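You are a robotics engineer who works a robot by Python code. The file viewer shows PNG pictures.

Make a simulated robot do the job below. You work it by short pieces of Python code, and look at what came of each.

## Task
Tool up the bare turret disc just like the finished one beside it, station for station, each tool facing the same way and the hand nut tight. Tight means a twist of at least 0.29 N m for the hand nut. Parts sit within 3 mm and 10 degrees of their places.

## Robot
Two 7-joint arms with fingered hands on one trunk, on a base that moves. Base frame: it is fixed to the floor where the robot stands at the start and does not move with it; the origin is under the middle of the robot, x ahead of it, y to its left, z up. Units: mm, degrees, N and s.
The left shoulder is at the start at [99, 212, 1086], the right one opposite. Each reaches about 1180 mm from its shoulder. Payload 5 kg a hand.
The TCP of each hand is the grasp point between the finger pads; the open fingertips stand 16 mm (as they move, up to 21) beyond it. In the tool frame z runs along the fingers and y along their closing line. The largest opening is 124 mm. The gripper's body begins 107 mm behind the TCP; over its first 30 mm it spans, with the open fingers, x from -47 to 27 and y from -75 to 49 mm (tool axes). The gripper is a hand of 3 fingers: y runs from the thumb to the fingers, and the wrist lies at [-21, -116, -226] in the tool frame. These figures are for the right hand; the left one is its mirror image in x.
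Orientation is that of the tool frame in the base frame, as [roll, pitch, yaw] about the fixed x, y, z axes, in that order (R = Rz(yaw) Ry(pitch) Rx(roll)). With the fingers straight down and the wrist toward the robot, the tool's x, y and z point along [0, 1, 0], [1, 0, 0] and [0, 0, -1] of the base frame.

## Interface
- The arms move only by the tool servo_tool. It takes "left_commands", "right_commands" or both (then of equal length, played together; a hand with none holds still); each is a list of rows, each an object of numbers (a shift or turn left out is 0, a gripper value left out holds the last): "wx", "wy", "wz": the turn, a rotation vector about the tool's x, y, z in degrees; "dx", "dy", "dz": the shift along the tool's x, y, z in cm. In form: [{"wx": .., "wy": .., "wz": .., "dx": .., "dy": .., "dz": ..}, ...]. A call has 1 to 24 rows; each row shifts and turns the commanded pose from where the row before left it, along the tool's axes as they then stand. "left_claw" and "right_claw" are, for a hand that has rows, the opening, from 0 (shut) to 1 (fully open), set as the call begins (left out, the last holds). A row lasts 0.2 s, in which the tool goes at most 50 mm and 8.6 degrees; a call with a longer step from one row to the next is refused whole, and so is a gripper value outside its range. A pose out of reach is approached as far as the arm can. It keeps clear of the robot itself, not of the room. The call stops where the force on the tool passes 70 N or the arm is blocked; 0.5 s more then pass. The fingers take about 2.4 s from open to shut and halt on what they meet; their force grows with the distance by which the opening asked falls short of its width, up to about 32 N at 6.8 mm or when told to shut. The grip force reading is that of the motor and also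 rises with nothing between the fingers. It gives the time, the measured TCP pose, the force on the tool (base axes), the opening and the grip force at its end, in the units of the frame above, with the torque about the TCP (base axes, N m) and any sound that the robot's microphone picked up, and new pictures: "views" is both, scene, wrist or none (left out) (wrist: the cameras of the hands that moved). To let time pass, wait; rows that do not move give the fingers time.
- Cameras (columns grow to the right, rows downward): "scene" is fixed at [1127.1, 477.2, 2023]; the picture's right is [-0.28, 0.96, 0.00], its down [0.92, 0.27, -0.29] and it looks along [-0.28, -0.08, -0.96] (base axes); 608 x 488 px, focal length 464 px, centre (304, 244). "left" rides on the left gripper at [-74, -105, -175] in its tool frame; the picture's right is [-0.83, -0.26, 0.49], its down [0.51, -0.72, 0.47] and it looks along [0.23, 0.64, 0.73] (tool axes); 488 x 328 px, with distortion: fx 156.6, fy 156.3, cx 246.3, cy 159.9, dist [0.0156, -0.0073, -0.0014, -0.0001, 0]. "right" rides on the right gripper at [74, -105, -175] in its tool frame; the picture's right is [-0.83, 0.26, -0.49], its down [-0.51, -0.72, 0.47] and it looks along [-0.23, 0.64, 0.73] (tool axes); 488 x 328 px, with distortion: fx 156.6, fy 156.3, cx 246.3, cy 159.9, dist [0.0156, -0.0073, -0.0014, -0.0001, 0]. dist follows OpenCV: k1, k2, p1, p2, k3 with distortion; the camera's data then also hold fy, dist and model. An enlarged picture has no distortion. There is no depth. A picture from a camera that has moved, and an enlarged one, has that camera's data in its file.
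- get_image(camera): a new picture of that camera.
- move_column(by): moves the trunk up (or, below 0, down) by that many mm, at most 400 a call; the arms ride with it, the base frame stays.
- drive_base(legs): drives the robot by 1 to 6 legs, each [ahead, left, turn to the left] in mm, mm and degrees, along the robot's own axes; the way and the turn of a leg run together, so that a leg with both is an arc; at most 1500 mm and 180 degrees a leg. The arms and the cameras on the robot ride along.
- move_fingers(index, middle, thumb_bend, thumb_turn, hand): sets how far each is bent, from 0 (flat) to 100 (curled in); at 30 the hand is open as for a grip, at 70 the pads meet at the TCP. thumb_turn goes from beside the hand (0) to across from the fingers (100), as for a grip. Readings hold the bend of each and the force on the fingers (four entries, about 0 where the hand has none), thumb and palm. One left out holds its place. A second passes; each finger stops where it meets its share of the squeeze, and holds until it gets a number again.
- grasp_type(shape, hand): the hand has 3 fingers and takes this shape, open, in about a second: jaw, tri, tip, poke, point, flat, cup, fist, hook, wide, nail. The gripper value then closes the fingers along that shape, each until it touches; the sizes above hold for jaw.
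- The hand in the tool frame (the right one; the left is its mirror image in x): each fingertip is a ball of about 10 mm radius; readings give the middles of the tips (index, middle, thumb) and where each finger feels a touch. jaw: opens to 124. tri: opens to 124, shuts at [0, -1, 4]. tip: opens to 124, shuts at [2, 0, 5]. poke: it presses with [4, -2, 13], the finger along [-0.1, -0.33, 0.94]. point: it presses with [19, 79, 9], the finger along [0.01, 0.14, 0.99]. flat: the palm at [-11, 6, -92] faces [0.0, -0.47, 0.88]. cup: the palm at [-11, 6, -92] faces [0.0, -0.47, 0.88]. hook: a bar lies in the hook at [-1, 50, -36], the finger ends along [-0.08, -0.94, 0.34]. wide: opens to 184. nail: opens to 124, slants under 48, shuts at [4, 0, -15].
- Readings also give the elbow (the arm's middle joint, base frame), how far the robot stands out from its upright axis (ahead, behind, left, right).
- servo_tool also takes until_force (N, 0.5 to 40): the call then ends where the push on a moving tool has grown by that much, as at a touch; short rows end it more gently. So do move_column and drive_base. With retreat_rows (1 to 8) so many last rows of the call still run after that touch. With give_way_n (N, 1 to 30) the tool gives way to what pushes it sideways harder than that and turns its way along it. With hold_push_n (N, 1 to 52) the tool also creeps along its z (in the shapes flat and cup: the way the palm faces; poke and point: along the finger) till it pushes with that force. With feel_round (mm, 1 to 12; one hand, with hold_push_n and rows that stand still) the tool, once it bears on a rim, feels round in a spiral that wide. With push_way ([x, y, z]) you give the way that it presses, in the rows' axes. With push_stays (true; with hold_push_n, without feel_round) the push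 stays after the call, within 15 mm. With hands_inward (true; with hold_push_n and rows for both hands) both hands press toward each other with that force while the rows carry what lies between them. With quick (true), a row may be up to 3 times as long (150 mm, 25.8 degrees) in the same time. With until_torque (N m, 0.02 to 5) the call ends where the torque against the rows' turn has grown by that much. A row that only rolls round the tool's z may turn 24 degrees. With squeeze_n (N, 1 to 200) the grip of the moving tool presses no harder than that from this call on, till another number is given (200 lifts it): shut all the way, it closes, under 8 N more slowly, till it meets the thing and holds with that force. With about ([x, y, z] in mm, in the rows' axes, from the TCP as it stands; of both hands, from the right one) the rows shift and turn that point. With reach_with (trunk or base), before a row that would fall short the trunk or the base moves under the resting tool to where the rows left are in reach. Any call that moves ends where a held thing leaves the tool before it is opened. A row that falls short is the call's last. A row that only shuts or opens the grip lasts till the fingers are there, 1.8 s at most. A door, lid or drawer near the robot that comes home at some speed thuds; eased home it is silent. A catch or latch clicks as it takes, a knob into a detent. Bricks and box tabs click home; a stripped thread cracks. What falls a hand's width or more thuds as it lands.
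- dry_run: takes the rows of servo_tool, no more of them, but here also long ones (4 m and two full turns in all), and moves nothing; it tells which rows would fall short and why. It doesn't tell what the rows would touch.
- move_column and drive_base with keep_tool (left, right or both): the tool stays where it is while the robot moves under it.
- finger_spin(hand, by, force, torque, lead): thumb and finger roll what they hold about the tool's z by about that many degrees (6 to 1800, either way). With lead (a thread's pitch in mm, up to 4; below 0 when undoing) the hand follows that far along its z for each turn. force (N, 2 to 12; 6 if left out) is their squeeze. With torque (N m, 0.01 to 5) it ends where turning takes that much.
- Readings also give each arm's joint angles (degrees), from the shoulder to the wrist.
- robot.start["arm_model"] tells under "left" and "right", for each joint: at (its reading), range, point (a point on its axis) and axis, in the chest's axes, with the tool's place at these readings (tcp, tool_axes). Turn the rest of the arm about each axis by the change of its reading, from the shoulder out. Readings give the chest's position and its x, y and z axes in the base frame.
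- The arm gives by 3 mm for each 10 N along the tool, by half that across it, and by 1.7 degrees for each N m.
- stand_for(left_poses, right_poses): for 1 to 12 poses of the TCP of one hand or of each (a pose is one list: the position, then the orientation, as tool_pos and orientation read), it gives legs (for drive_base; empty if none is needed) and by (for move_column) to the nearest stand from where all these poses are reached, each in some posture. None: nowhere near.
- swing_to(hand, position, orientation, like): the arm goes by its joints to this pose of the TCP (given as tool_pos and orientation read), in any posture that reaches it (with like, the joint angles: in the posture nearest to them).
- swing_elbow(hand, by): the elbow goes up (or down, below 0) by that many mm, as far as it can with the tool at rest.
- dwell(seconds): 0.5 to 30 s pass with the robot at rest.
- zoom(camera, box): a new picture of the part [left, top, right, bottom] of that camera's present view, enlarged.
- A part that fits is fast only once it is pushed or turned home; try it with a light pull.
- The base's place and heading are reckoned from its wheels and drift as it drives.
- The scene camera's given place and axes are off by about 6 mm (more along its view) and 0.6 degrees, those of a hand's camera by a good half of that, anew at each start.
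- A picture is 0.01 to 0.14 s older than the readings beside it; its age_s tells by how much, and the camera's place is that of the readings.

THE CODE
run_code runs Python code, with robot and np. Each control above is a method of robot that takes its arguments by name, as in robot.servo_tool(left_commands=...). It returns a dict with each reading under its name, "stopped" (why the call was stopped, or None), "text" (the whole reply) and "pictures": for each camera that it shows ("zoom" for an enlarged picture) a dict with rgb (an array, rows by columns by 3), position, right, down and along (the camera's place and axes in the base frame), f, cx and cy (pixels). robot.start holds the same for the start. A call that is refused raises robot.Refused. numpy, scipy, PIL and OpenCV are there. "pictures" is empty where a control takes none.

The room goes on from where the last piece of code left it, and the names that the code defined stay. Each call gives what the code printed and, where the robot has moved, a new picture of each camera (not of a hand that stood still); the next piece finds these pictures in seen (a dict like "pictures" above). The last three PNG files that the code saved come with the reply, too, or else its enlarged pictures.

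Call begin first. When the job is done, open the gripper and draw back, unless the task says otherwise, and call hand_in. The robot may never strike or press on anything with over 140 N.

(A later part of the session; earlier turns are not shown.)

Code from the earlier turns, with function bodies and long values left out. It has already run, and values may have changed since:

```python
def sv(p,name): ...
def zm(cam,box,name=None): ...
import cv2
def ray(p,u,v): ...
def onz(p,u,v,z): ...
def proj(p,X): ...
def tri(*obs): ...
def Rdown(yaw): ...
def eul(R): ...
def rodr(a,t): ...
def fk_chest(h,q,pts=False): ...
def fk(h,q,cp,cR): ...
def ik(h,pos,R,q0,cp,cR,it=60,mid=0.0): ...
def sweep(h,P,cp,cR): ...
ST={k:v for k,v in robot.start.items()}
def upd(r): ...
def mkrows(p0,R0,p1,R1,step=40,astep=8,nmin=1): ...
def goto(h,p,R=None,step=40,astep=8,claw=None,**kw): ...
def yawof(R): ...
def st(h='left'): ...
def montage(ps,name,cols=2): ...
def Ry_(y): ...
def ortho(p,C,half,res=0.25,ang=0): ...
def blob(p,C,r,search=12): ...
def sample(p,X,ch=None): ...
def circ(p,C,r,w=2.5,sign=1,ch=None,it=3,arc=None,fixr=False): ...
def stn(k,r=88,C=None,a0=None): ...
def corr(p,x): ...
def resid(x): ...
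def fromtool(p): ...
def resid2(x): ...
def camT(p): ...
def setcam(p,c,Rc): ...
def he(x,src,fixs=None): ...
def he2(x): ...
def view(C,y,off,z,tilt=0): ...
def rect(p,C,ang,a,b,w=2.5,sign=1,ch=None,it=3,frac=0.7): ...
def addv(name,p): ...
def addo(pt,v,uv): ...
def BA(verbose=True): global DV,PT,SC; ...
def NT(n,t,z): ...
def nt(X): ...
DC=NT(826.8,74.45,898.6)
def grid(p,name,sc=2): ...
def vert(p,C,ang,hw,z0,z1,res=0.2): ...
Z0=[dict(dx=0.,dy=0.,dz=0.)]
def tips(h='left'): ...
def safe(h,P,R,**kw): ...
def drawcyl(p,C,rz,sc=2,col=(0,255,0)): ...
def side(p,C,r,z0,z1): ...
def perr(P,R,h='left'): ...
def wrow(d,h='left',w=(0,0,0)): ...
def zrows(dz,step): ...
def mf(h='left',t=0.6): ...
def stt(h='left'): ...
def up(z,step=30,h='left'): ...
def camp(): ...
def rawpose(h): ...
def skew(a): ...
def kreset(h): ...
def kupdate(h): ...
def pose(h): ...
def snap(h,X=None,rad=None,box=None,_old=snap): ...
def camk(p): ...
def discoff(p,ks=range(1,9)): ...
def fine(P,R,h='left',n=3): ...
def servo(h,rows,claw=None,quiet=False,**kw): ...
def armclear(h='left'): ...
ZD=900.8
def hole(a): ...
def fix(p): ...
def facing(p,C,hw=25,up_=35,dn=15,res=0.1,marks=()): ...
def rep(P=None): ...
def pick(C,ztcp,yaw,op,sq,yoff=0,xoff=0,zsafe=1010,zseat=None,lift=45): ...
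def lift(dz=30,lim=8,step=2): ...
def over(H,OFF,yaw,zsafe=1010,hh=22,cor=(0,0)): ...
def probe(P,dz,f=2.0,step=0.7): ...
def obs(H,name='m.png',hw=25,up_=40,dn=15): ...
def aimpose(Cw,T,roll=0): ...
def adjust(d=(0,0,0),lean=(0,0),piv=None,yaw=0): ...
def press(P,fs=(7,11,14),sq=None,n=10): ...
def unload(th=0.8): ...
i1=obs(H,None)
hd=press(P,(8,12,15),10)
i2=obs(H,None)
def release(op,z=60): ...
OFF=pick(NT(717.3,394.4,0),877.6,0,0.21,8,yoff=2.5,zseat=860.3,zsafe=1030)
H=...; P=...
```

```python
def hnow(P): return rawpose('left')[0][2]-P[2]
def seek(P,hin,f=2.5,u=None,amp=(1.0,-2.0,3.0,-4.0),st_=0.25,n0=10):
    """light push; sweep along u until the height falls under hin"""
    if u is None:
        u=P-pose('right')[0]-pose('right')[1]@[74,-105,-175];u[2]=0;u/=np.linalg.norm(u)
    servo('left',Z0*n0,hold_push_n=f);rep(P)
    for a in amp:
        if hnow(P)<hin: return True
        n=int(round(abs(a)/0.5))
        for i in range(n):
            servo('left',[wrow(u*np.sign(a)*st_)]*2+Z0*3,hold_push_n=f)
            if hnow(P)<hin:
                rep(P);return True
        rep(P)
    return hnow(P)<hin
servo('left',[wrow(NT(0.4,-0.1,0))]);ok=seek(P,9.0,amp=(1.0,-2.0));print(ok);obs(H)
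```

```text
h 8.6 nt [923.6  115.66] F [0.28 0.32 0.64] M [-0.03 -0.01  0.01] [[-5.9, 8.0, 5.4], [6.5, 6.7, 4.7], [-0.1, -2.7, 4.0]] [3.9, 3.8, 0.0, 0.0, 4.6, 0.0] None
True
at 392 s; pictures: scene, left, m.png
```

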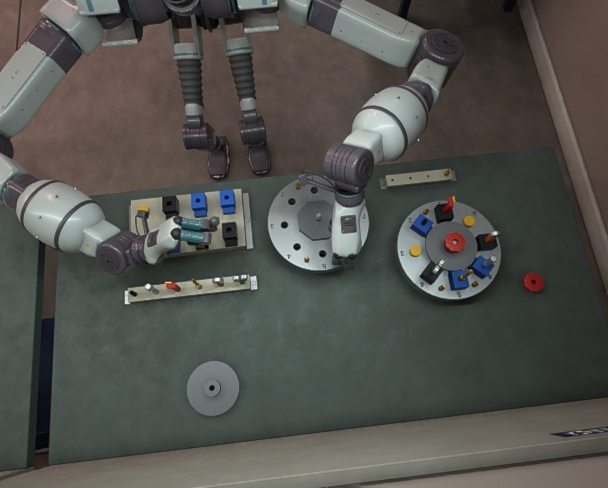

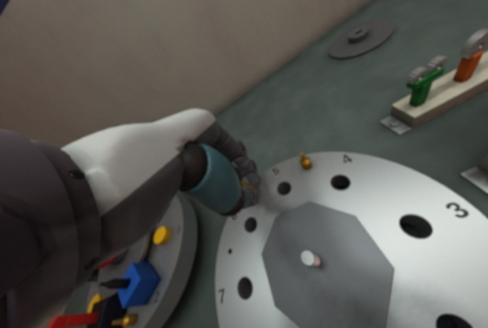

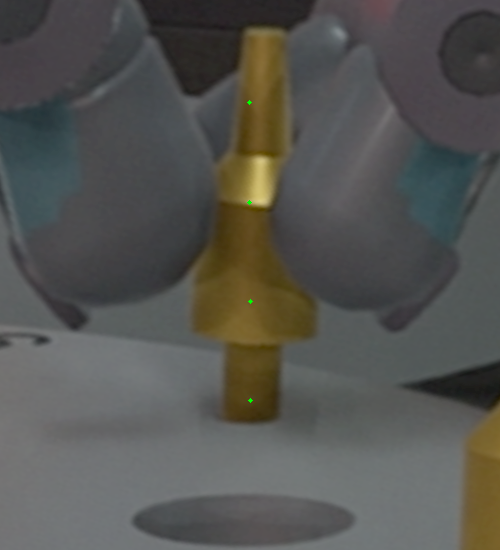

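```python
servo('left',[wrow(NT(-0.5,0.1,0))])
hd=press(P,(6,10,13),11);i1=obs(H,None)
if hd:
    release(0.21);i2=obs(H,None)
    OFF=pick(NT(717.3,444.3,0),877.6,0,0.21,8,yoff=2.5,zseat=860.3,zsafe=1040);print(OFF)
    if lift():
        H=hole(5.5);P=over(H,OFF,0,1040,15.5,cor=(-0.3,-0.1));adjust((0.8,0,0),(2.0,0),OFF+[0,0,12]);servo('left',zrows(-1,0.5));montage([i1,i2,obs(H,None)],'m.png',3)
else: montage([i1],'m.png',1)
```

```text
h 5.0 nt [923.34 115.87] F [-0.34  0.21  3.59] M [ 0.   -0.02  0.  ] [[-6.0, 7.9, 4.6], [6.6, 6.8, 3.7], [0.8, -1.7, 4.6]] [5.2, 5.2, 0.1, 0.0, 7.5, 0.0] None
h 1.8 nt [923.51 115.87] F [-1.62  0.54  8.34] M [0.02 0.02 0.  ] [[-6.8, 7.9, 3.9], [6.2, 5.7, 4.0], [0.1, -0.6, 4.3]] [6.2, 7.2, 0.0, 0.1, 11.4, 0.0] None
SOUND heard snap
h -1.4 nt [923.66 115.88] F [-2.28  1.08 10.94] M [ 0.   -0.02 -0.02] [[-7.3, 8.0, 3.5], [5.7, 6.6, 3.6], [-0.9, -1.2, 4.5]] [7.0, 8.0, 0.1, 0.0, 11.9, 0.1] None
filter reset [-0.51  0.63 -5.01] [0.05 0.09 0.12]
grip F [ 0.18  0.12 -0.17] [0.22 0.24 0.23] touch [[-6.5, 6.3, 5.0], [5.3, 7.1, 5.5], [0.4, -2.9, 4.3]] [3.9, 3.8, 0.0, 0.0, 5.2, 0.0] open 2.8
[ 0.05  2.59 17.2 ]
lifted; touch [[-6.1, 6.5, 5.1], [5.9, 6.8, 5.3], [0.3, -2.9, 4.3]] [3.8, 3.8, 0.0, 0.1, 5.2, 0.1] F [-0.1   0.1  -0.02]
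at 438 s; pictures: scene, left, m.png
```

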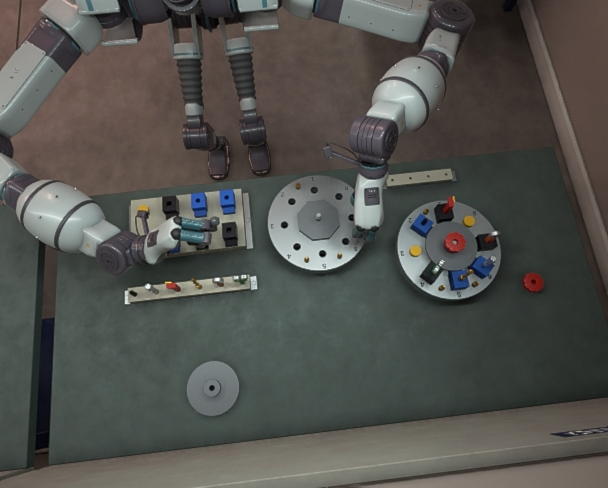

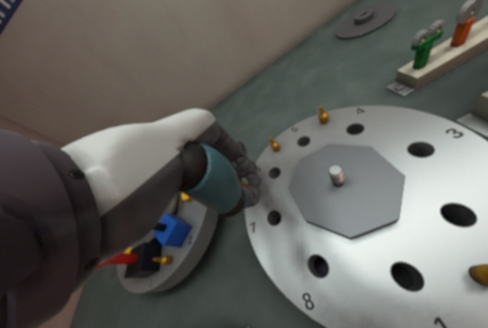

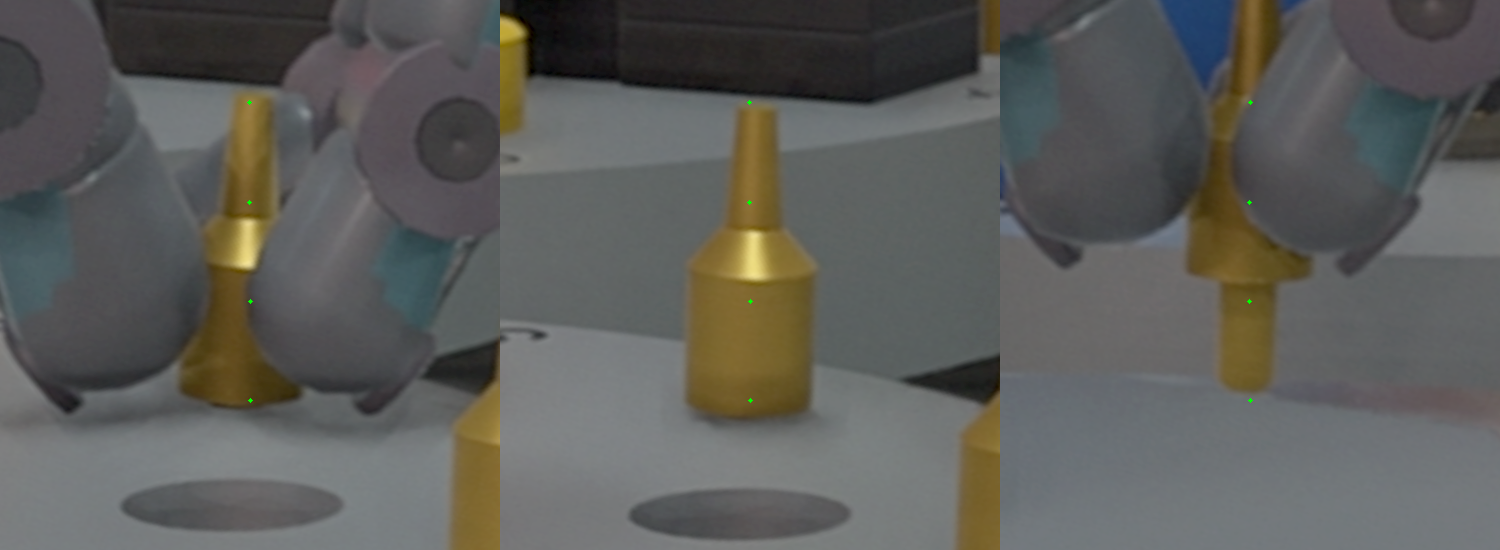

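```python
Pq,Rq=aimpose(NT(830,-230,1050),H);safe('right',Pq,Rq);obs(H)
```

```text
at 439 s; pictures: scene, right, m.png
```

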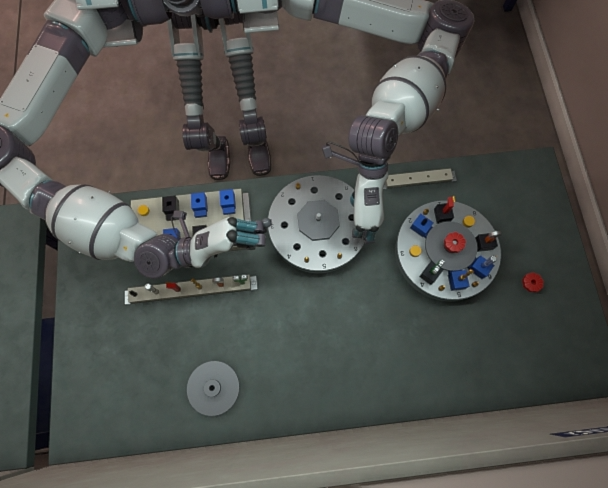

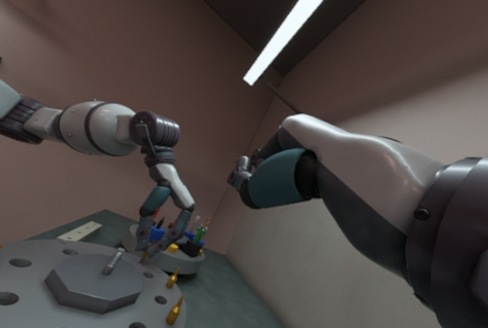

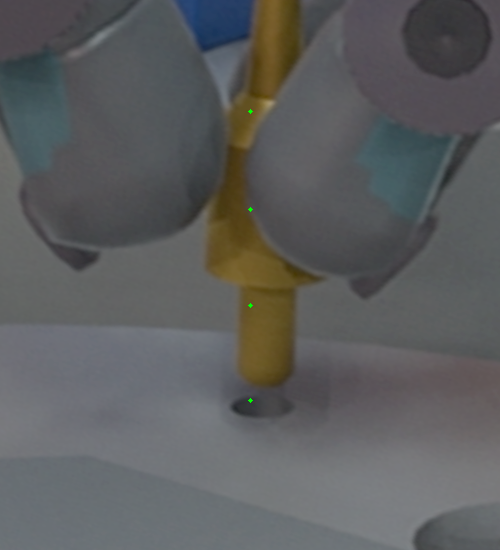

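```python
servo('left',[wrow(NT(-0.5,0,0))]);ok=seek(P,9.0,amp=(1.0,-2.0),n0=14);print(ok);i1=obs(H,None)
if ok:
    hd=press(P,(6,10,13),11);i2=obs(H,None)
    if hd: release(0.21)
montage([i1,i2,obs(H,None)],'m.png',3)
```

```text
h 7.8 nt [864.95 174.72] F [0.36 0.02 0.92] M [ 0.01 -0.03  0.04] [[-5.4, 8.2, 4.3], [6.2, 7.1, 4.1], [-0.3, -2.5, 2.9]] [4.1, 4.9, 0.0, 0.0, 6.0, 0.0] None
True
h 4.8 nt [865.01 174.72] F [0.21 0.39 3.83] M [ 0.03 -0.06 -0.01] [[-5.2, 6.6, 3.3], [6.1, 6.6, 4.0], [0.3, -1.5, 3.0]] [4.1, 5.7, 0.0, 0.1, 6.6, 0.1] None
h 1.8 nt [865.11 174.71] F [-1.1   0.51  7.98] M [ 0.04 -0.01  0.01] [[-6.2, 6.9, 4.2], [5.8, 7.3, 4.3], [-1.0, -1.3, 3.5]] [5.3, 7.8, 0.0, 0.0, 10.7, 0.1] None
SOUND heard snap
h -0.7 nt [865.21 174.7 ] F [-2.01  1.   10.63] M [-0.02  0.02 -0.01] [[-5.3, 6.1, 3.9], [7.1, 6.9, 3.0], [-2.3, -4.5, 6.6]] [5.8, 8.5, 0.0, 0.0, 15.4, 0.0] None
filter reset [ 0.6   0.18 -4.85] [-0.01  0.04 -0.02]
at 458 s; pictures: scene, left, m.png
```

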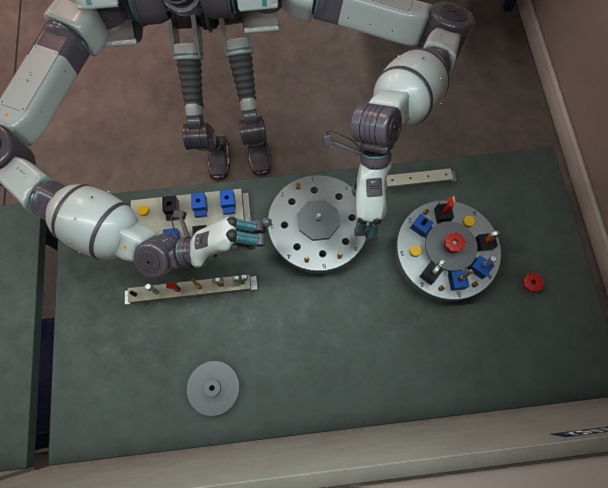

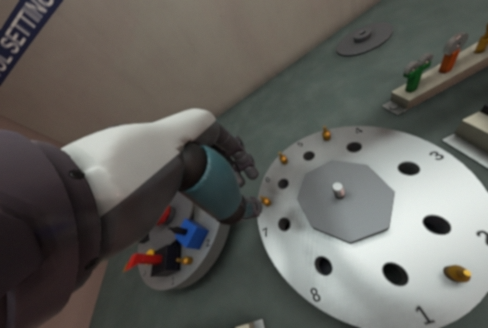

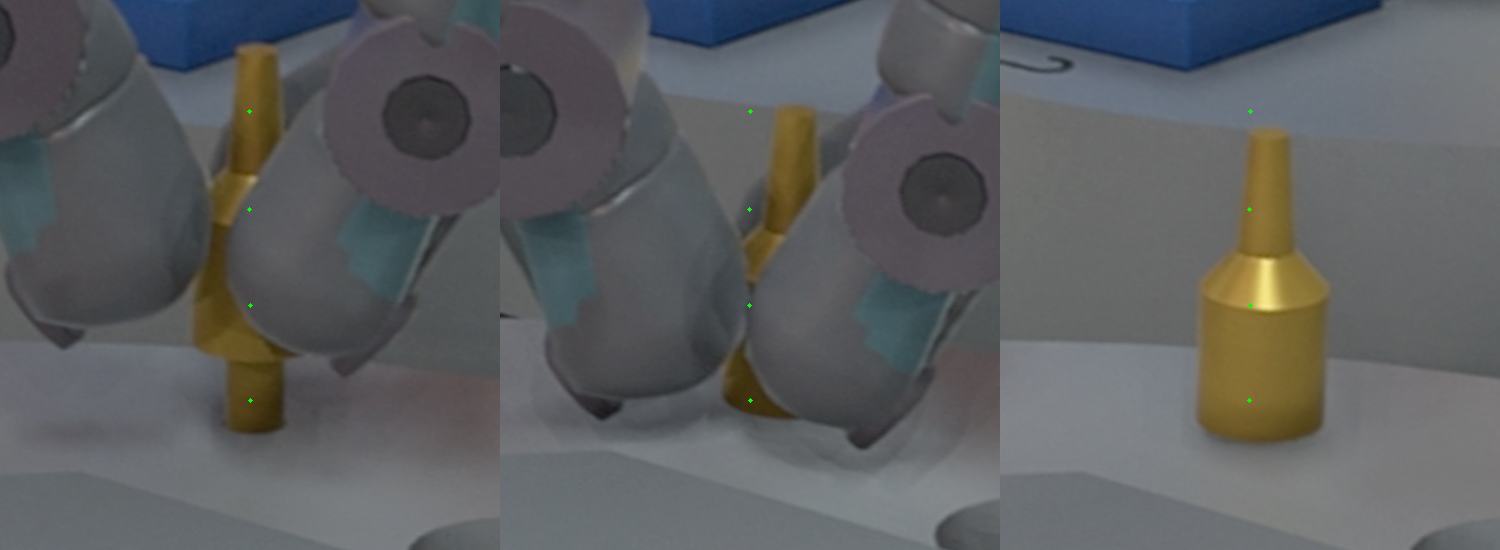

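```python
def park():
    Pq,Rq=aimpose(NT(830,-800,1120),NT(850,-200,950));return safe('right',Pq,Rq)
def watch(H,cam=None):
    h=nt(H);cam=NT(h[0]-10,min(h[1]-380,-230),1030) if cam is None else cam
    Pq,Rq=aimpose(cam,H);return safe('right',Pq,Rq)
def pick(C,ztcp,yaw,op,sq,yoff=0,xoff=0,zsafe=1010,zseat=None,touch=False):
    R=Ry_(yaw);P=np.array([C[0],C[1],ztcp])-R[:,1]*yoff-R[:,0]*xoff
    if pose('left')[0][2]<zsafe-1: up(zsafe)
    if not safe('left',[P[0],P[1],zsafe],R,claw=op): raise Exception('no way')
    servo('left',Z0,op)
    goto('left',P+[0,0,55],R);goto('left',P+[0,0,45],R);goto('left',P+[0,0,38],R)
    r=goto('left',P+[0,0,4],R,step=5,until_force=3)
    if r['stopped']: raise Exception('touched on the way down')
    fine(P+[0,0,2*touch],R,n=3 if touch else 4)
    if touch:
        r=servo('left',zrows(-5,0.5),until_force=1.5,quiet=True);print('touch at',pose('left')[0][2],bool(r['stopped']));servo('left',zrows(0.6,1))
    F0=nt(mf())
    servo('left',Z0*5,0.0,squeeze_n=sq);servo('left',Z0*5)
    print('grip F',F0,nt(np.array(ST['left_mean force'])),'touch',ST.get('left_touch'),ST['left_finger forces'],'open',ST['left_opening'])
    p,R=pose('left');return R.T@(np.array([C[0],C[1],zseat])-p)
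up(1040);print(park());st('right')
OFF=pick(NT(826.4,-380.3,0),891.8,0,0.34,12,yoff=1.4,zseat=874.6,zsafe=1030,touch=True);print(OFF)
ok=lift(36);obs(NT(826.4,-380.3,874.6),hw=35,up_=70,dn=15)
```

```text
True
right pos [1074.45 -200.43 1175.55] yaw 110.9 z [-0.348, 0.896, -0.275] F [-0.3, -0.8, 0.8] M [-0.02, -0.01, -0.02] open 0.1 gf 0.1 q [136.5, 61.1, -101.5, 62.2, 26.5, 88.0, 89.3] elb [764.4, -566.0, 1120.6] t 462.4
filter reset [6.09 1.51 1.2 ] [0.46 0.2  0.2 ]
touch at 891.8000083794918 True
grip F [-0.11 -0.34  0.38] [ 0.14 -0.24 -0.16] touch [[-7.6, 12.0, 4.7], [9.3, 11.6, 5.5], [0.6, -12.9, 3.3]] [5.7, 4.8, 0.0, 0.1, 11.5, 0.0] open 18.2
[-0.12  1.53 18.59]
lifted; touch [[-8.4, 11.0, 4.5], [8.0, 12.3, 4.5], [-0.5, -13.3, 3.5]] [6.2, 4.5, 0.1, 0.1, 10.9, 0.0] F [-0.03 -0.27 -0.3 ]
at 483 s; pictures: scene, right, left, m.png
```

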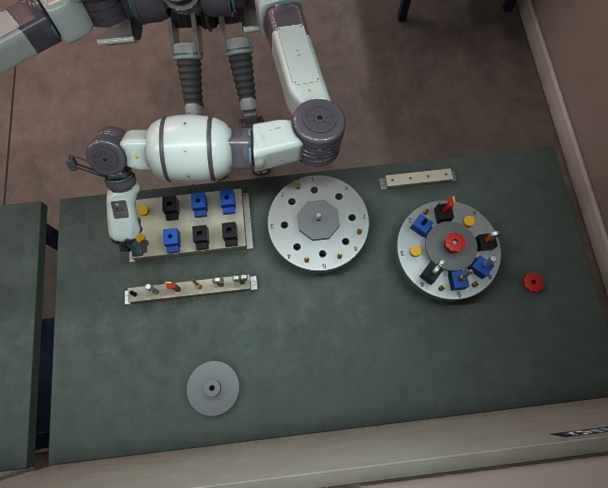

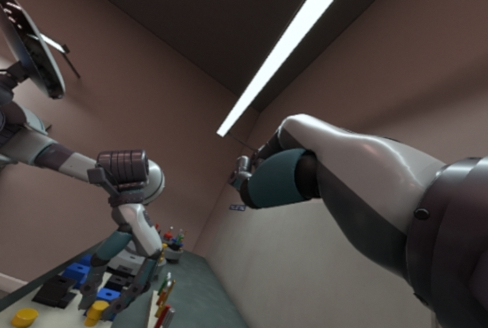

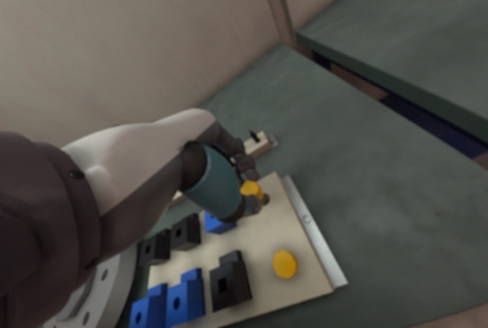

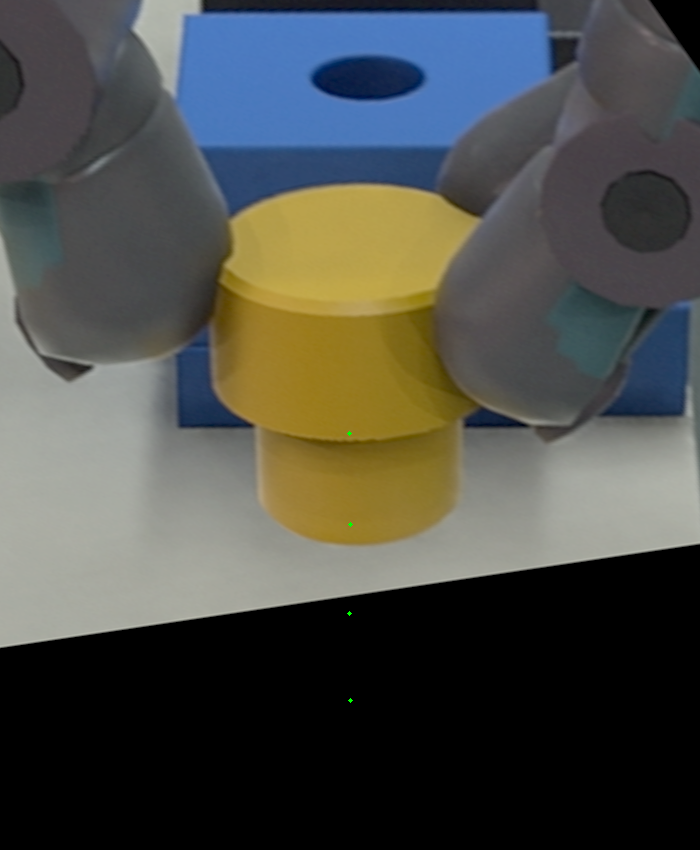

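```python
def big(k):
    X=stn(k,88,DC,203);X[2]=ZD;return X
H=big(8);P=over(H,OFF,45,1030,18);watch(H,NT(720,-240,1030));obs(H,hw=30,up_=45)
```

```text
at 496 s; pictures: scene, right, left, m.png
```

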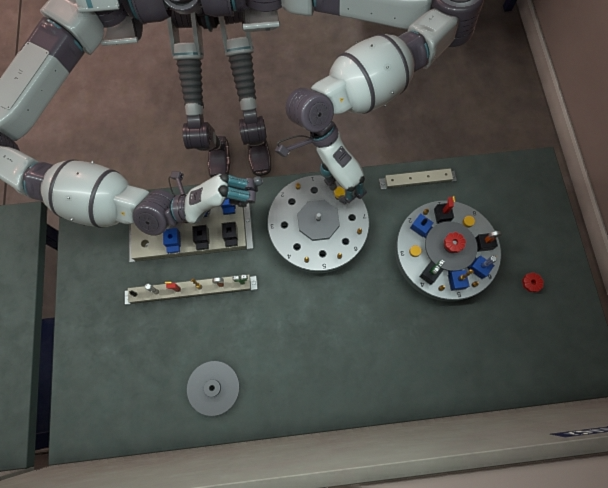

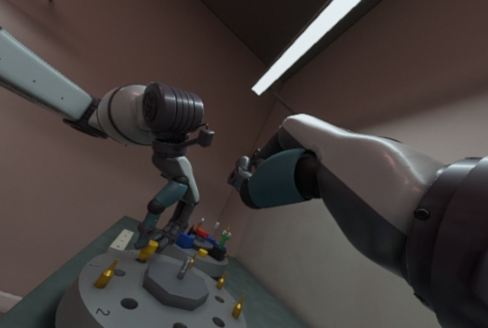

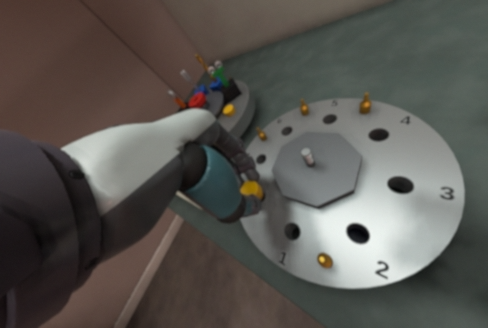

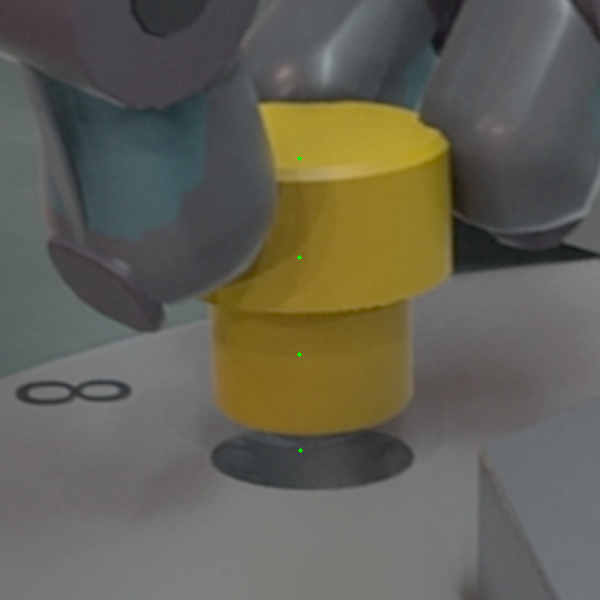

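```python
probe(P,4,2);ok=seek(P,10.0,f=3,amp=(1.0,-2.0),n0=12);print(ok);obs(H,hw=30,up_=45)
```

```text
probe h 14.1 free F [ 0.11 -0.03 -0.22] nt [763.51 135.41] [[-7.9, 11.9, 5.0], [8.9, 12.4, 4.6], [1.1, -13.4, 3.7]]
h 11.0 nt [763.4  135.34] F [0.09 0.22 2.23] M [-0.05  0.01  0.  ] [[-8.2, 12.9, 4.9], [9.0, 13.6, 4.2], [-0.2, -11.7, 2.4]] [7.3, 7.2, 0.0, 0.0, 13.1, 0.0] None
h 6.9 nt [763.46 136.12] F [ 0.42 -0.19 -0.38] M [0.   0.01 0.01] [[-9.4, 12.2, 4.6], [7.5, 13.0, 4.7], [-0.7, -12.9, 4.4]] [6.5, 6.8, 0.0, 0.1, 11.6, 0.0] None
True
at 503 s; pictures: scene, left, m.png
```

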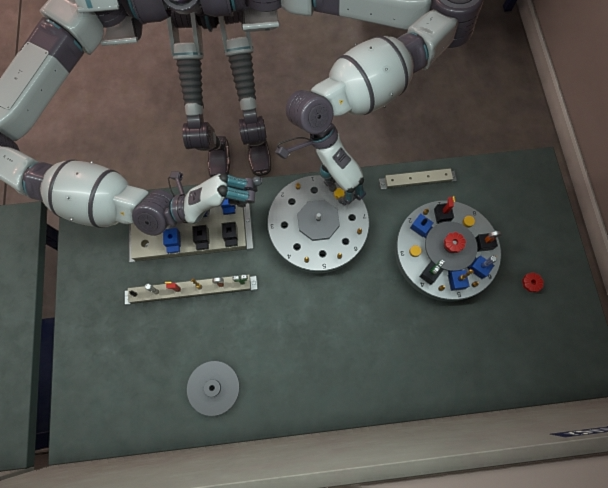

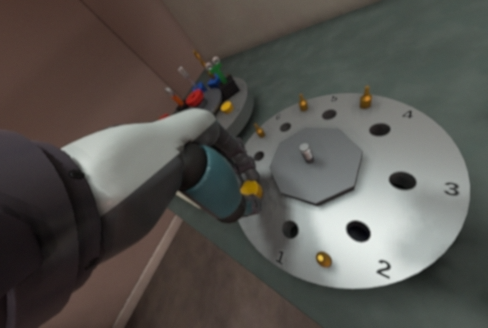

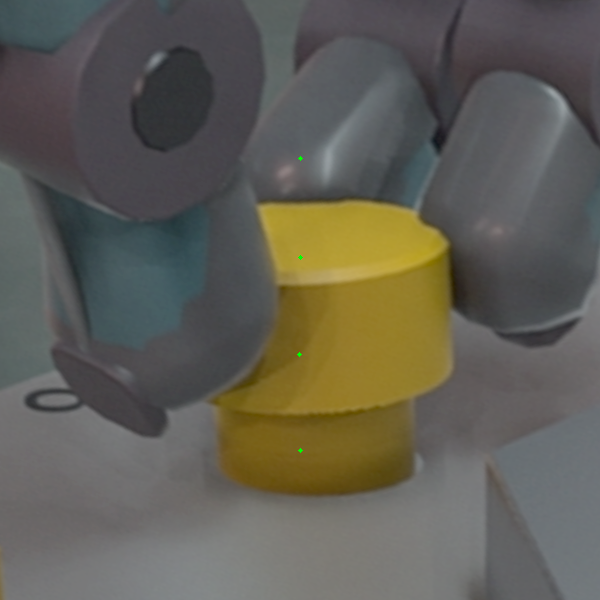

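```python
hd=press(P,(6,10,14),14);i2=obs(H,None,hw=30,up_=45)
if hd: release(0.36)
montage([i2,obs(H,None,hw=30,up_=45)],'m.png',2)
```

```text
SOUND heard snap
h -2.7 nt [763.45 136.06] F [ 1.52 -0.13  2.54] M [-0.02  0.06  0.  ] [[-8.5, 12.0, 5.1], [8.3, 12.7, 4.7], [0.3, -12.4, 4.6]] [7.4, 7.6, 0.0, 0.0, 13.1, 0.1] None
at 512 s; pictures: scene, left, m.png
```

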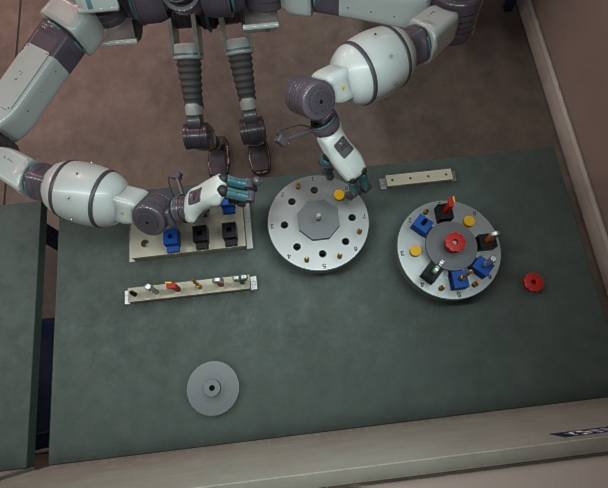

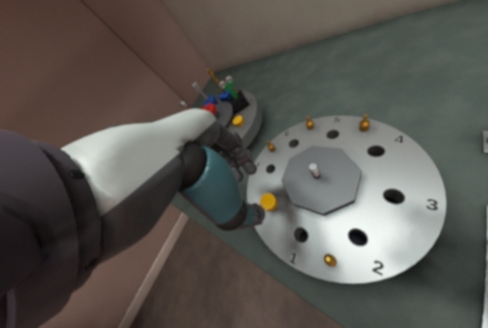

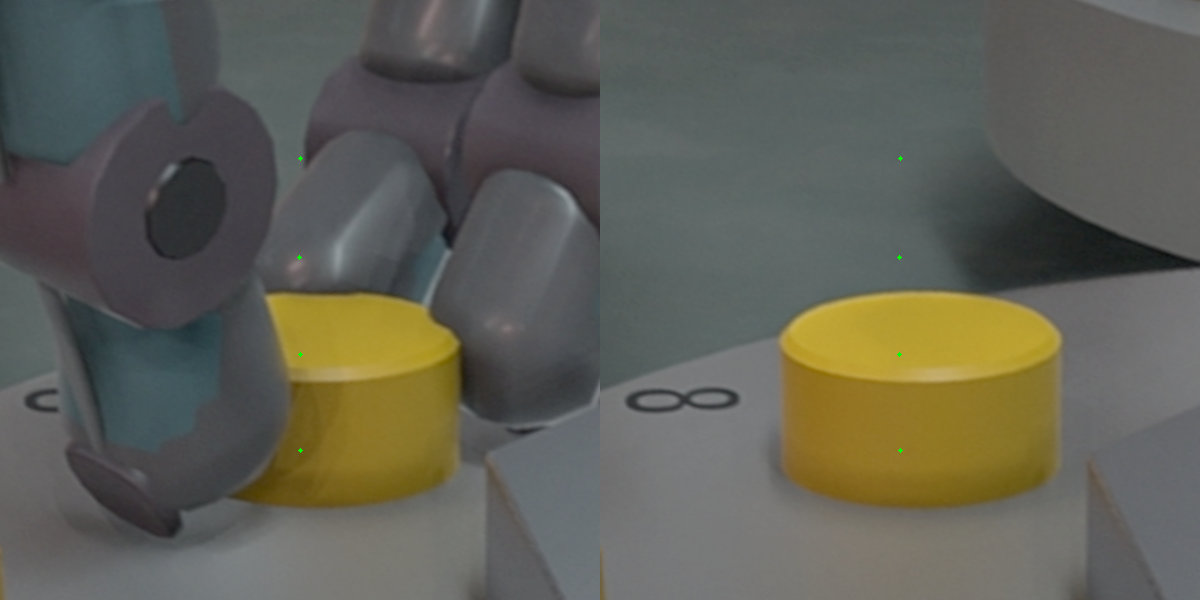

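```python
up(1030);print(park())
OFF=pick(NT(736.5,-380.3,0),891.8,0,0.36,12,yoff=1.4,zseat=874.6,zsafe=1030,touch=True);print(OFF)
if lift(30):
    H=big(3);P=over(H,OFF,0,1030,17);watch(H,NT(800,-370,1030));obs(H,hw=30,up_=45)
```

```text
True
touch at 891.1999681832357 True
grip F [0.11 0.29 0.53] [-0.09 -0.01  0.07] touch [[-9.2, 11.7, 5.5], [8.3, 12.0, 4.6], [-0.5, -13.6, 4.0]] [5.3, 5.9, 0.0, 0.0, 11.8, 0.0] open 19.0
[ 0.38  1.22 17.16]
lifted; touch [[-7.6, 11.3, 6.1], [8.7, 12.5, 4.5], [0.0, -12.8, 2.6]] [4.7, 6.1, 0.0, 0.1, 11.1, 0.1] F [ 0.15 -0.02  0.29]
at 548 s; pictures: scene, right, left, m.png
```

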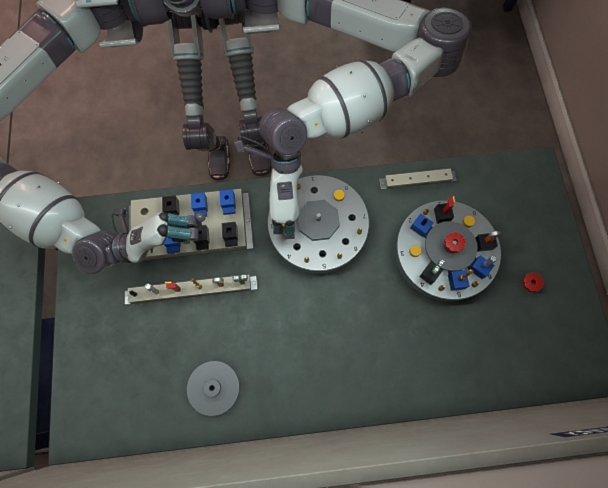

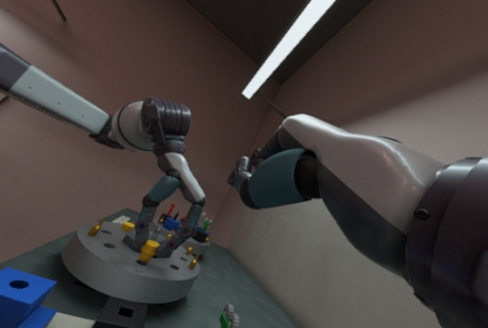

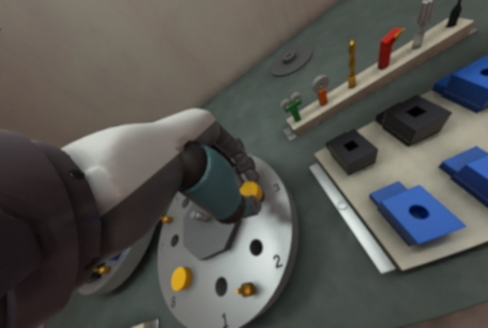

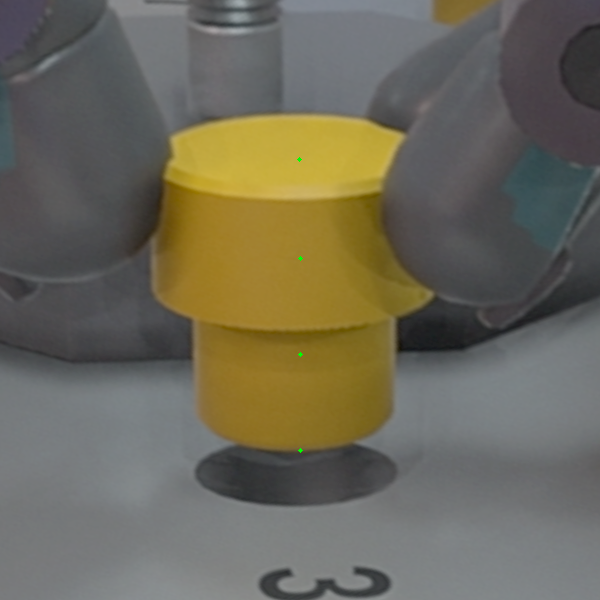

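```python
probe(P,3,2);ok=seek(P,9.5,f=3,amp=(1.0,-2.0,3.0),n0=12);print(ok)
if ok:
    hd=press(P,(6,10,14),14)
    if hd: release(0.36);up(1030)
i1=obs(H,None,hw=30,up_=45)
Pq,Rq=aimpose(NT(800,-620,1030),NT(826,-305,890));safe('right',Pq,Rq)
a=snap('right',NT(830,-305,890),30)
montage([i1,vert(fix(a),NT(826.4,-305.2-18,0),0,45,865,920,0.1)],'m.png',2)
```

```text
probe h 13.9 free F [ 0.12  0.05 -0.23] nt [825.78 -13.92] [[-7.7, 11.2, 5.6], [7.3, 12.1, 5.6], [1.0, -12.7, 4.2]]
h 0.8 nt [825.89 -13.83] F [0.11 0.02 0.  ] M [ 0.    0.   -0.04] [[-8.4, 11.4, 5.0], [8.0, 12.0, 5.1], [0.0, -13.3, 3.7]] [6.0, 6.0, 0.1, 0.1, 10.4, 0.0] None
True
h -2.0 nt [825.93 -13.87] F [0.01 0.16 5.24] M [-0.04  0.17 -0.03] [[-8.1, 10.4, 5.2], [7.2, 11.9, 5.4], [-1.2, -18.1, 8.0]] [6.1, 6.3, 0.0, 0.1, 16.7, 0.0] None
h -2.2 nt [825.92 -13.89] F [-0.2   0.51  9.19] M [-0.05  0.27 -0.02] [[-7.8, 11.5, 4.3], [9.6, 12.3, 5.9], [-1.1, -18.3, 8.7]] [6.6, 7.5, 0.0, 0.0, 22.3, 0.1] None
h -3.2 nt [825.91 -13.9 ] F [ 0.25  0.67 13.27] M [-0.02  0.33  0.03] [[-7.2, 12.3, 3.8], [8.0, 13.3, 5.1], [-2.7, -19.0, 10.1]] [7.3, 9.0, 0.0, 0.1, 26.2, 0.0] None
at 562 s; pictures: scene, right, left, m.png
```

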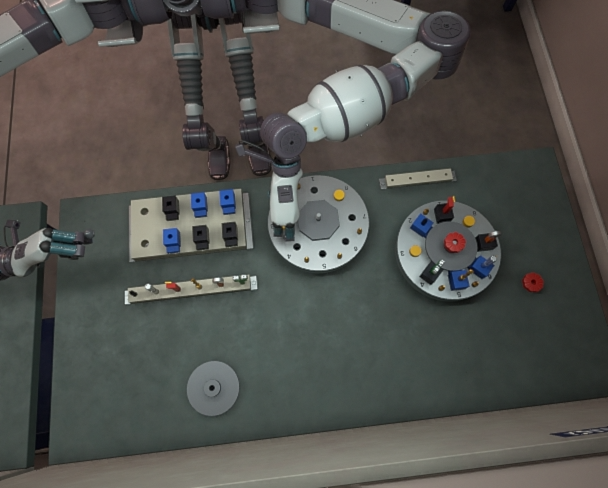

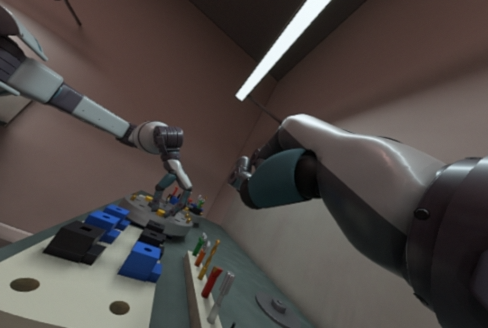

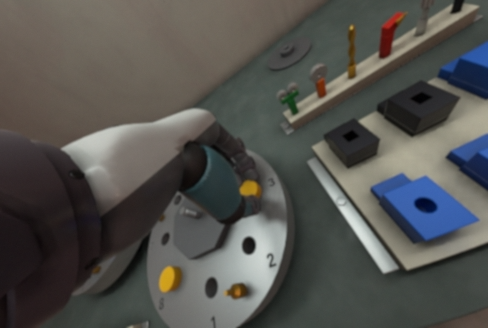

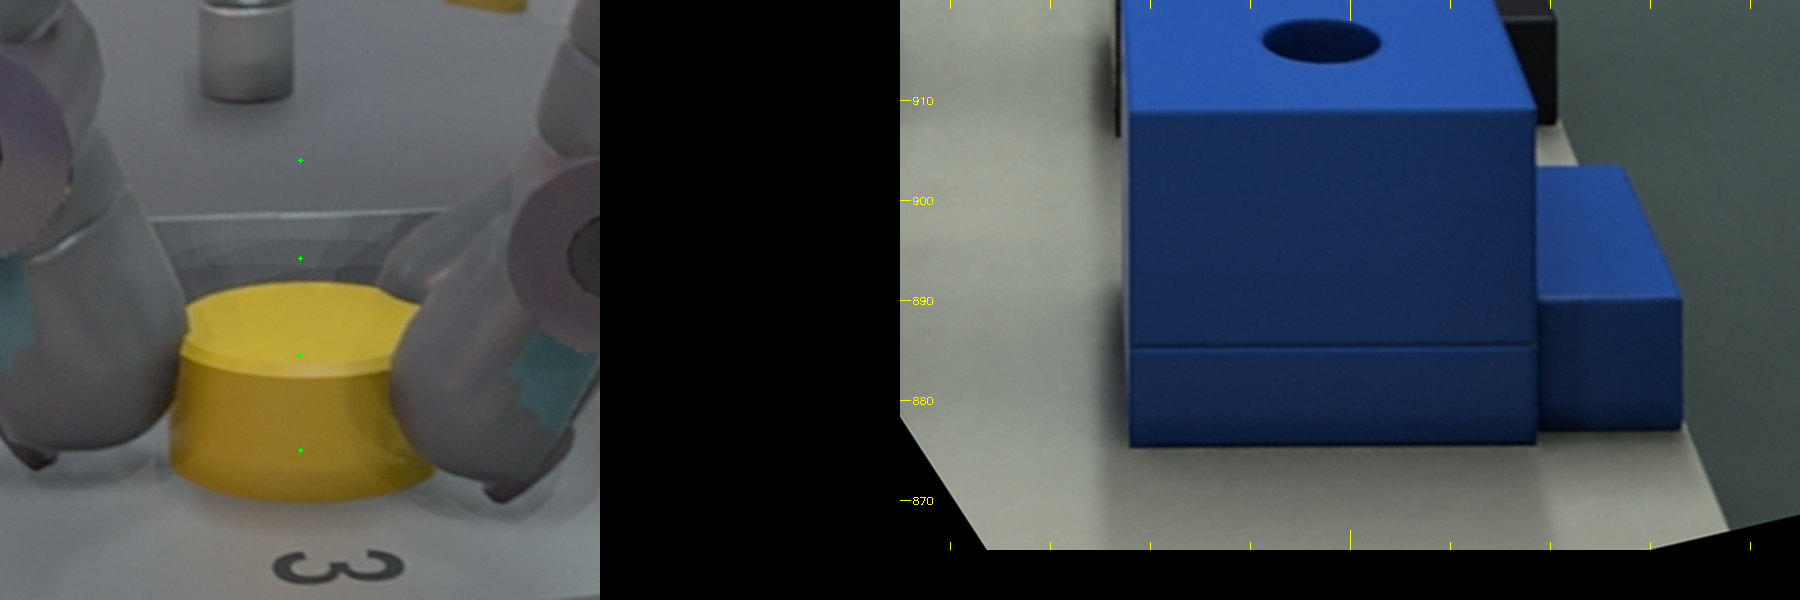

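```python
watch(H,NT(800,-370,1030))
def regrip(P,op,dz,sq):
    unload();servo('left',Z0*3,op);unload();servo('left',zrows(dz,1));servo('left',Z0*5,0.0,squeeze_n=sq);servo('left',Z0*4);rep(P)
regrip(P,0.24,2.2,10);i1=obs(H,None,hw=30,up_=45)
hd=press(P,(6,10,14),12)
if hd: release(0.36);up(1030)
montage([i1,obs(H,None,hw=30,up_=45)],'m.png',2)
```

```text
filter reset [-0.88 -0.43 -5.39] [ 0.25 -0.1   0.02]
h 0.5 nt [826.09 -13.59] F [-0.08 -0.17 -0.18] M [ 0.03 -0.01 -0.03] [[-8.5, 12.4, 4.6], [8.3, 11.5, 5.0], [0.1, -13.2, 3.1]] [3.1, 4.1, 0.1, 0.0, 7.3, 0.0] None
h -2.3 nt [826.09 -13.64] F [-0.34  0.35  5.11] M [-0.02  0.12 -0.02] [[-7.8, 12.1, 5.3], [7.4, 12.2, 4.7], [0.0, -15.9, 6.2]] [4.4, 6.4, 0.0, 0.0, 14.3, 0.0] None
h -2.4 nt [826.09 -13.64] F [-0.2   1.05  9.54] M [0.02 0.19 0.02] [[-7.3, 11.6, 4.6], [8.2, 13.2, 4.7], [-1.6, -16.8, 7.5]] [5.4, 8.7, 0.1, 0.0, 19.6, 0.0] None
SOUND heard snap
h -2.5 nt [826.09 -13.64] F [ 0.01  1.82 13.78] M [-0.02  0.26  0.  ] [[-8.2, 11.0, 5.3], [7.6, 13.3, 4.5], [-1.0, -18.4, 8.9]] [5.7, 9.4, 0.0, 0.0, 20.2, 0.0] None
filter reset [-0.14 -0.12 -5.21] [ 0.06 -0.04 -0.04]
at 590 s; pictures: scene, right, left, m.png
```

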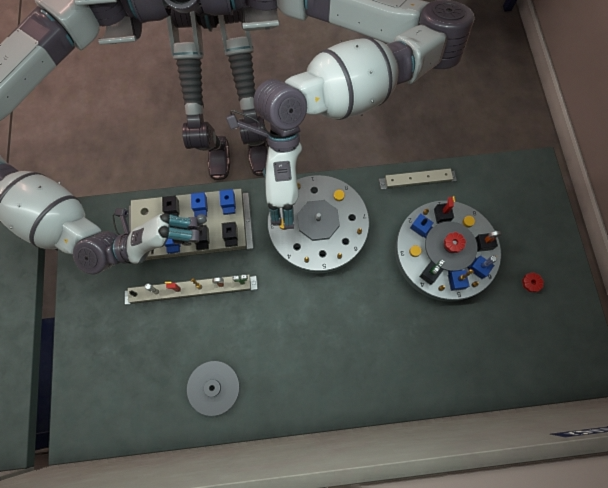

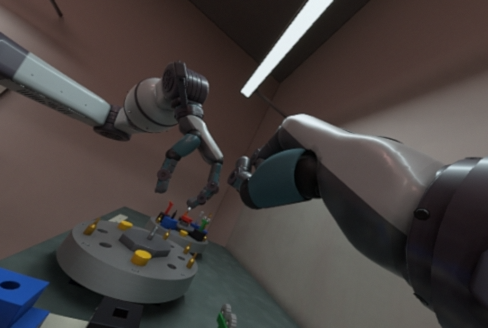

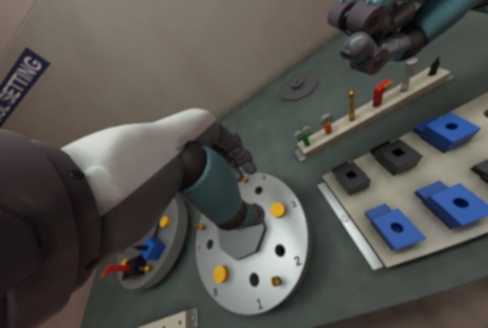

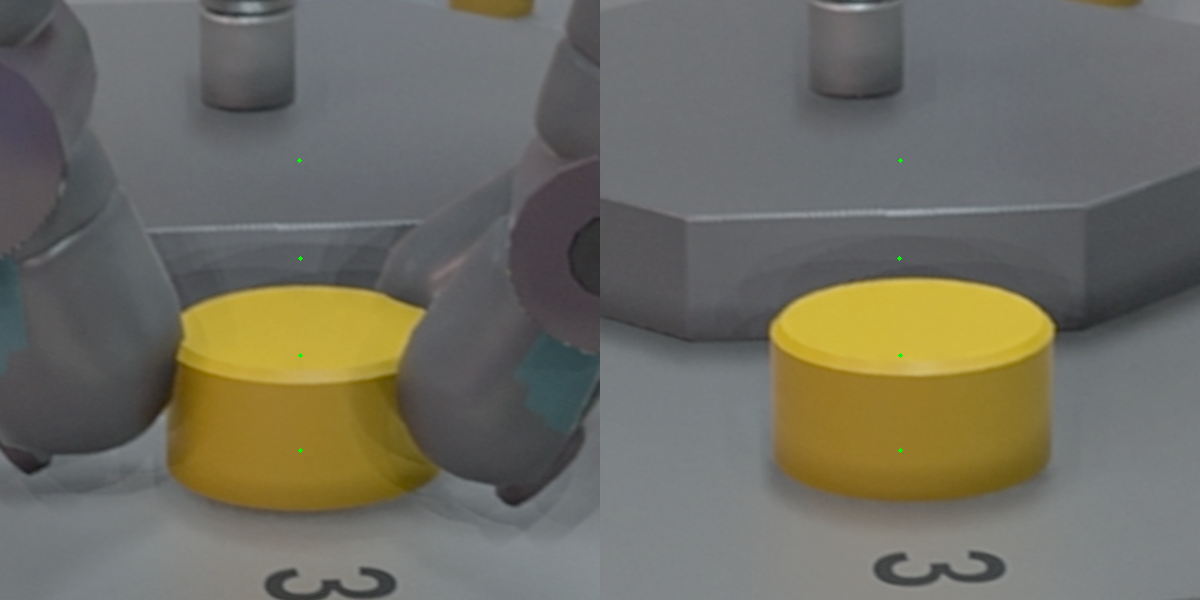

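```python
HP=dict(bA=NT(736.6,-155.4,0),bB=NT(736.6,-230.3,0),kC=NT(736.5,-305.2,0),kA=NT(826.4,-155.4,0),kB=NT(826.4,-230.3,0),bC=NT(826.4,-305.2,0))
def watchtray(C):
    c=nt(C);Pq,Rq=aimpose(NT(c[0]-10,c[1]-400,1050),NT(c[0],c[1],930));return safe('right',Pq,Rq)
watchtray(HP['kA'])
OFF=pick(HP['kA'],906.8,0,0.45,18,yoff=-0.5,zseat=874.6,zsafe=1030);print(OFF)
i1=obs(HP['kA']+[0,0,874.6],None,hw=45,up_=70,dn=10)
ok=lift(44,10);i2=obs(HP['kA']+[0,0,894.6],None,hw=45,up_=60,dn=20)
b=snap('left',HP['kA']+[0,0,950],35)
montage([i1,i2,b],'m.png',3)
```

```text
grip F [-0.07  0.15  0.09] [-0.69  0.22 -0.13] touch [[-11.9, 18.4, 4.9], [12.3, 19.1, 4.6], [-0.5, -21.7, 3.7]] [7.5, 9.1, 0.0, 0.0, 17.0, 0.0] open 33.7
[-0.13 -0.36 32.47]
lifted; touch [[-13.1, 19.8, 4.8], [12.5, 18.3, 5.0], [0.1, -22.1, 4.6]] [7.3, 9.2, 0.1, 0.1, 16.5, 0.1] F [-0.12 -0.11 -4.93]
at 609 s; pictures: scene, right, left
```

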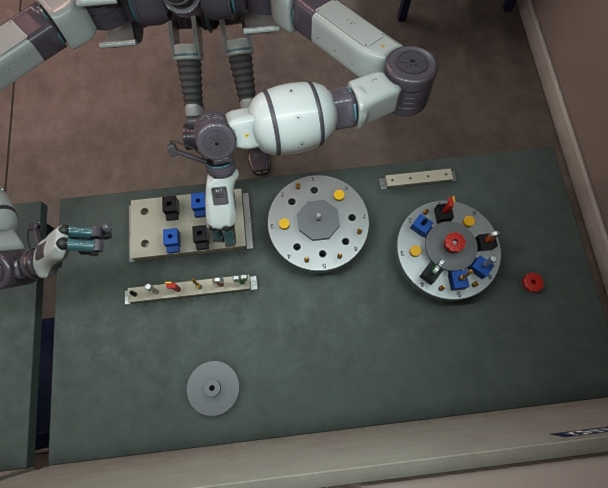

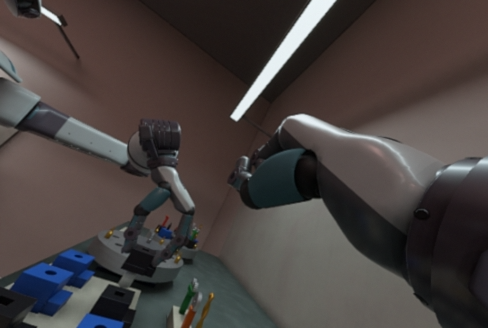

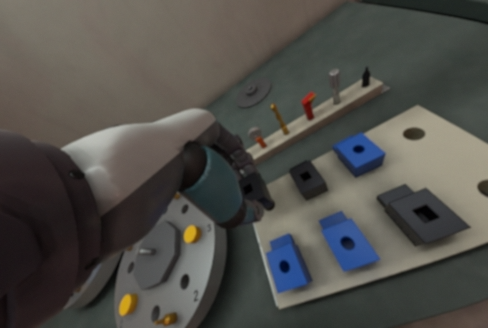

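```python
montage([cv2.resize(i1,None,fx=.6,fy=.6),cv2.resize(i2,None,fx=.6,fy=.6),b],'h.png',3);stt();tips()
```

```text
ntz [ 827.28 -155.75  950.54] yaw -0.0 tilt [-0.04  0.04] F [-0.03  0.45 -4.3 ] M [ 0.03  0.02 -0.02] open 33.6 gf 17.8 t 609.5
tri open 33.6 gf 17.8 tips [[-12.1, 27.0, 5.2], [11.8, 27.7, 5.2], [0.5, -28.8, 4.1]] bend [59.0, 59.0, 58.0, 100.0] ff [7.3, 9.3, 0.1, 0.0, 16.5, 0.0]
at 609 s; pictures: h.png
```

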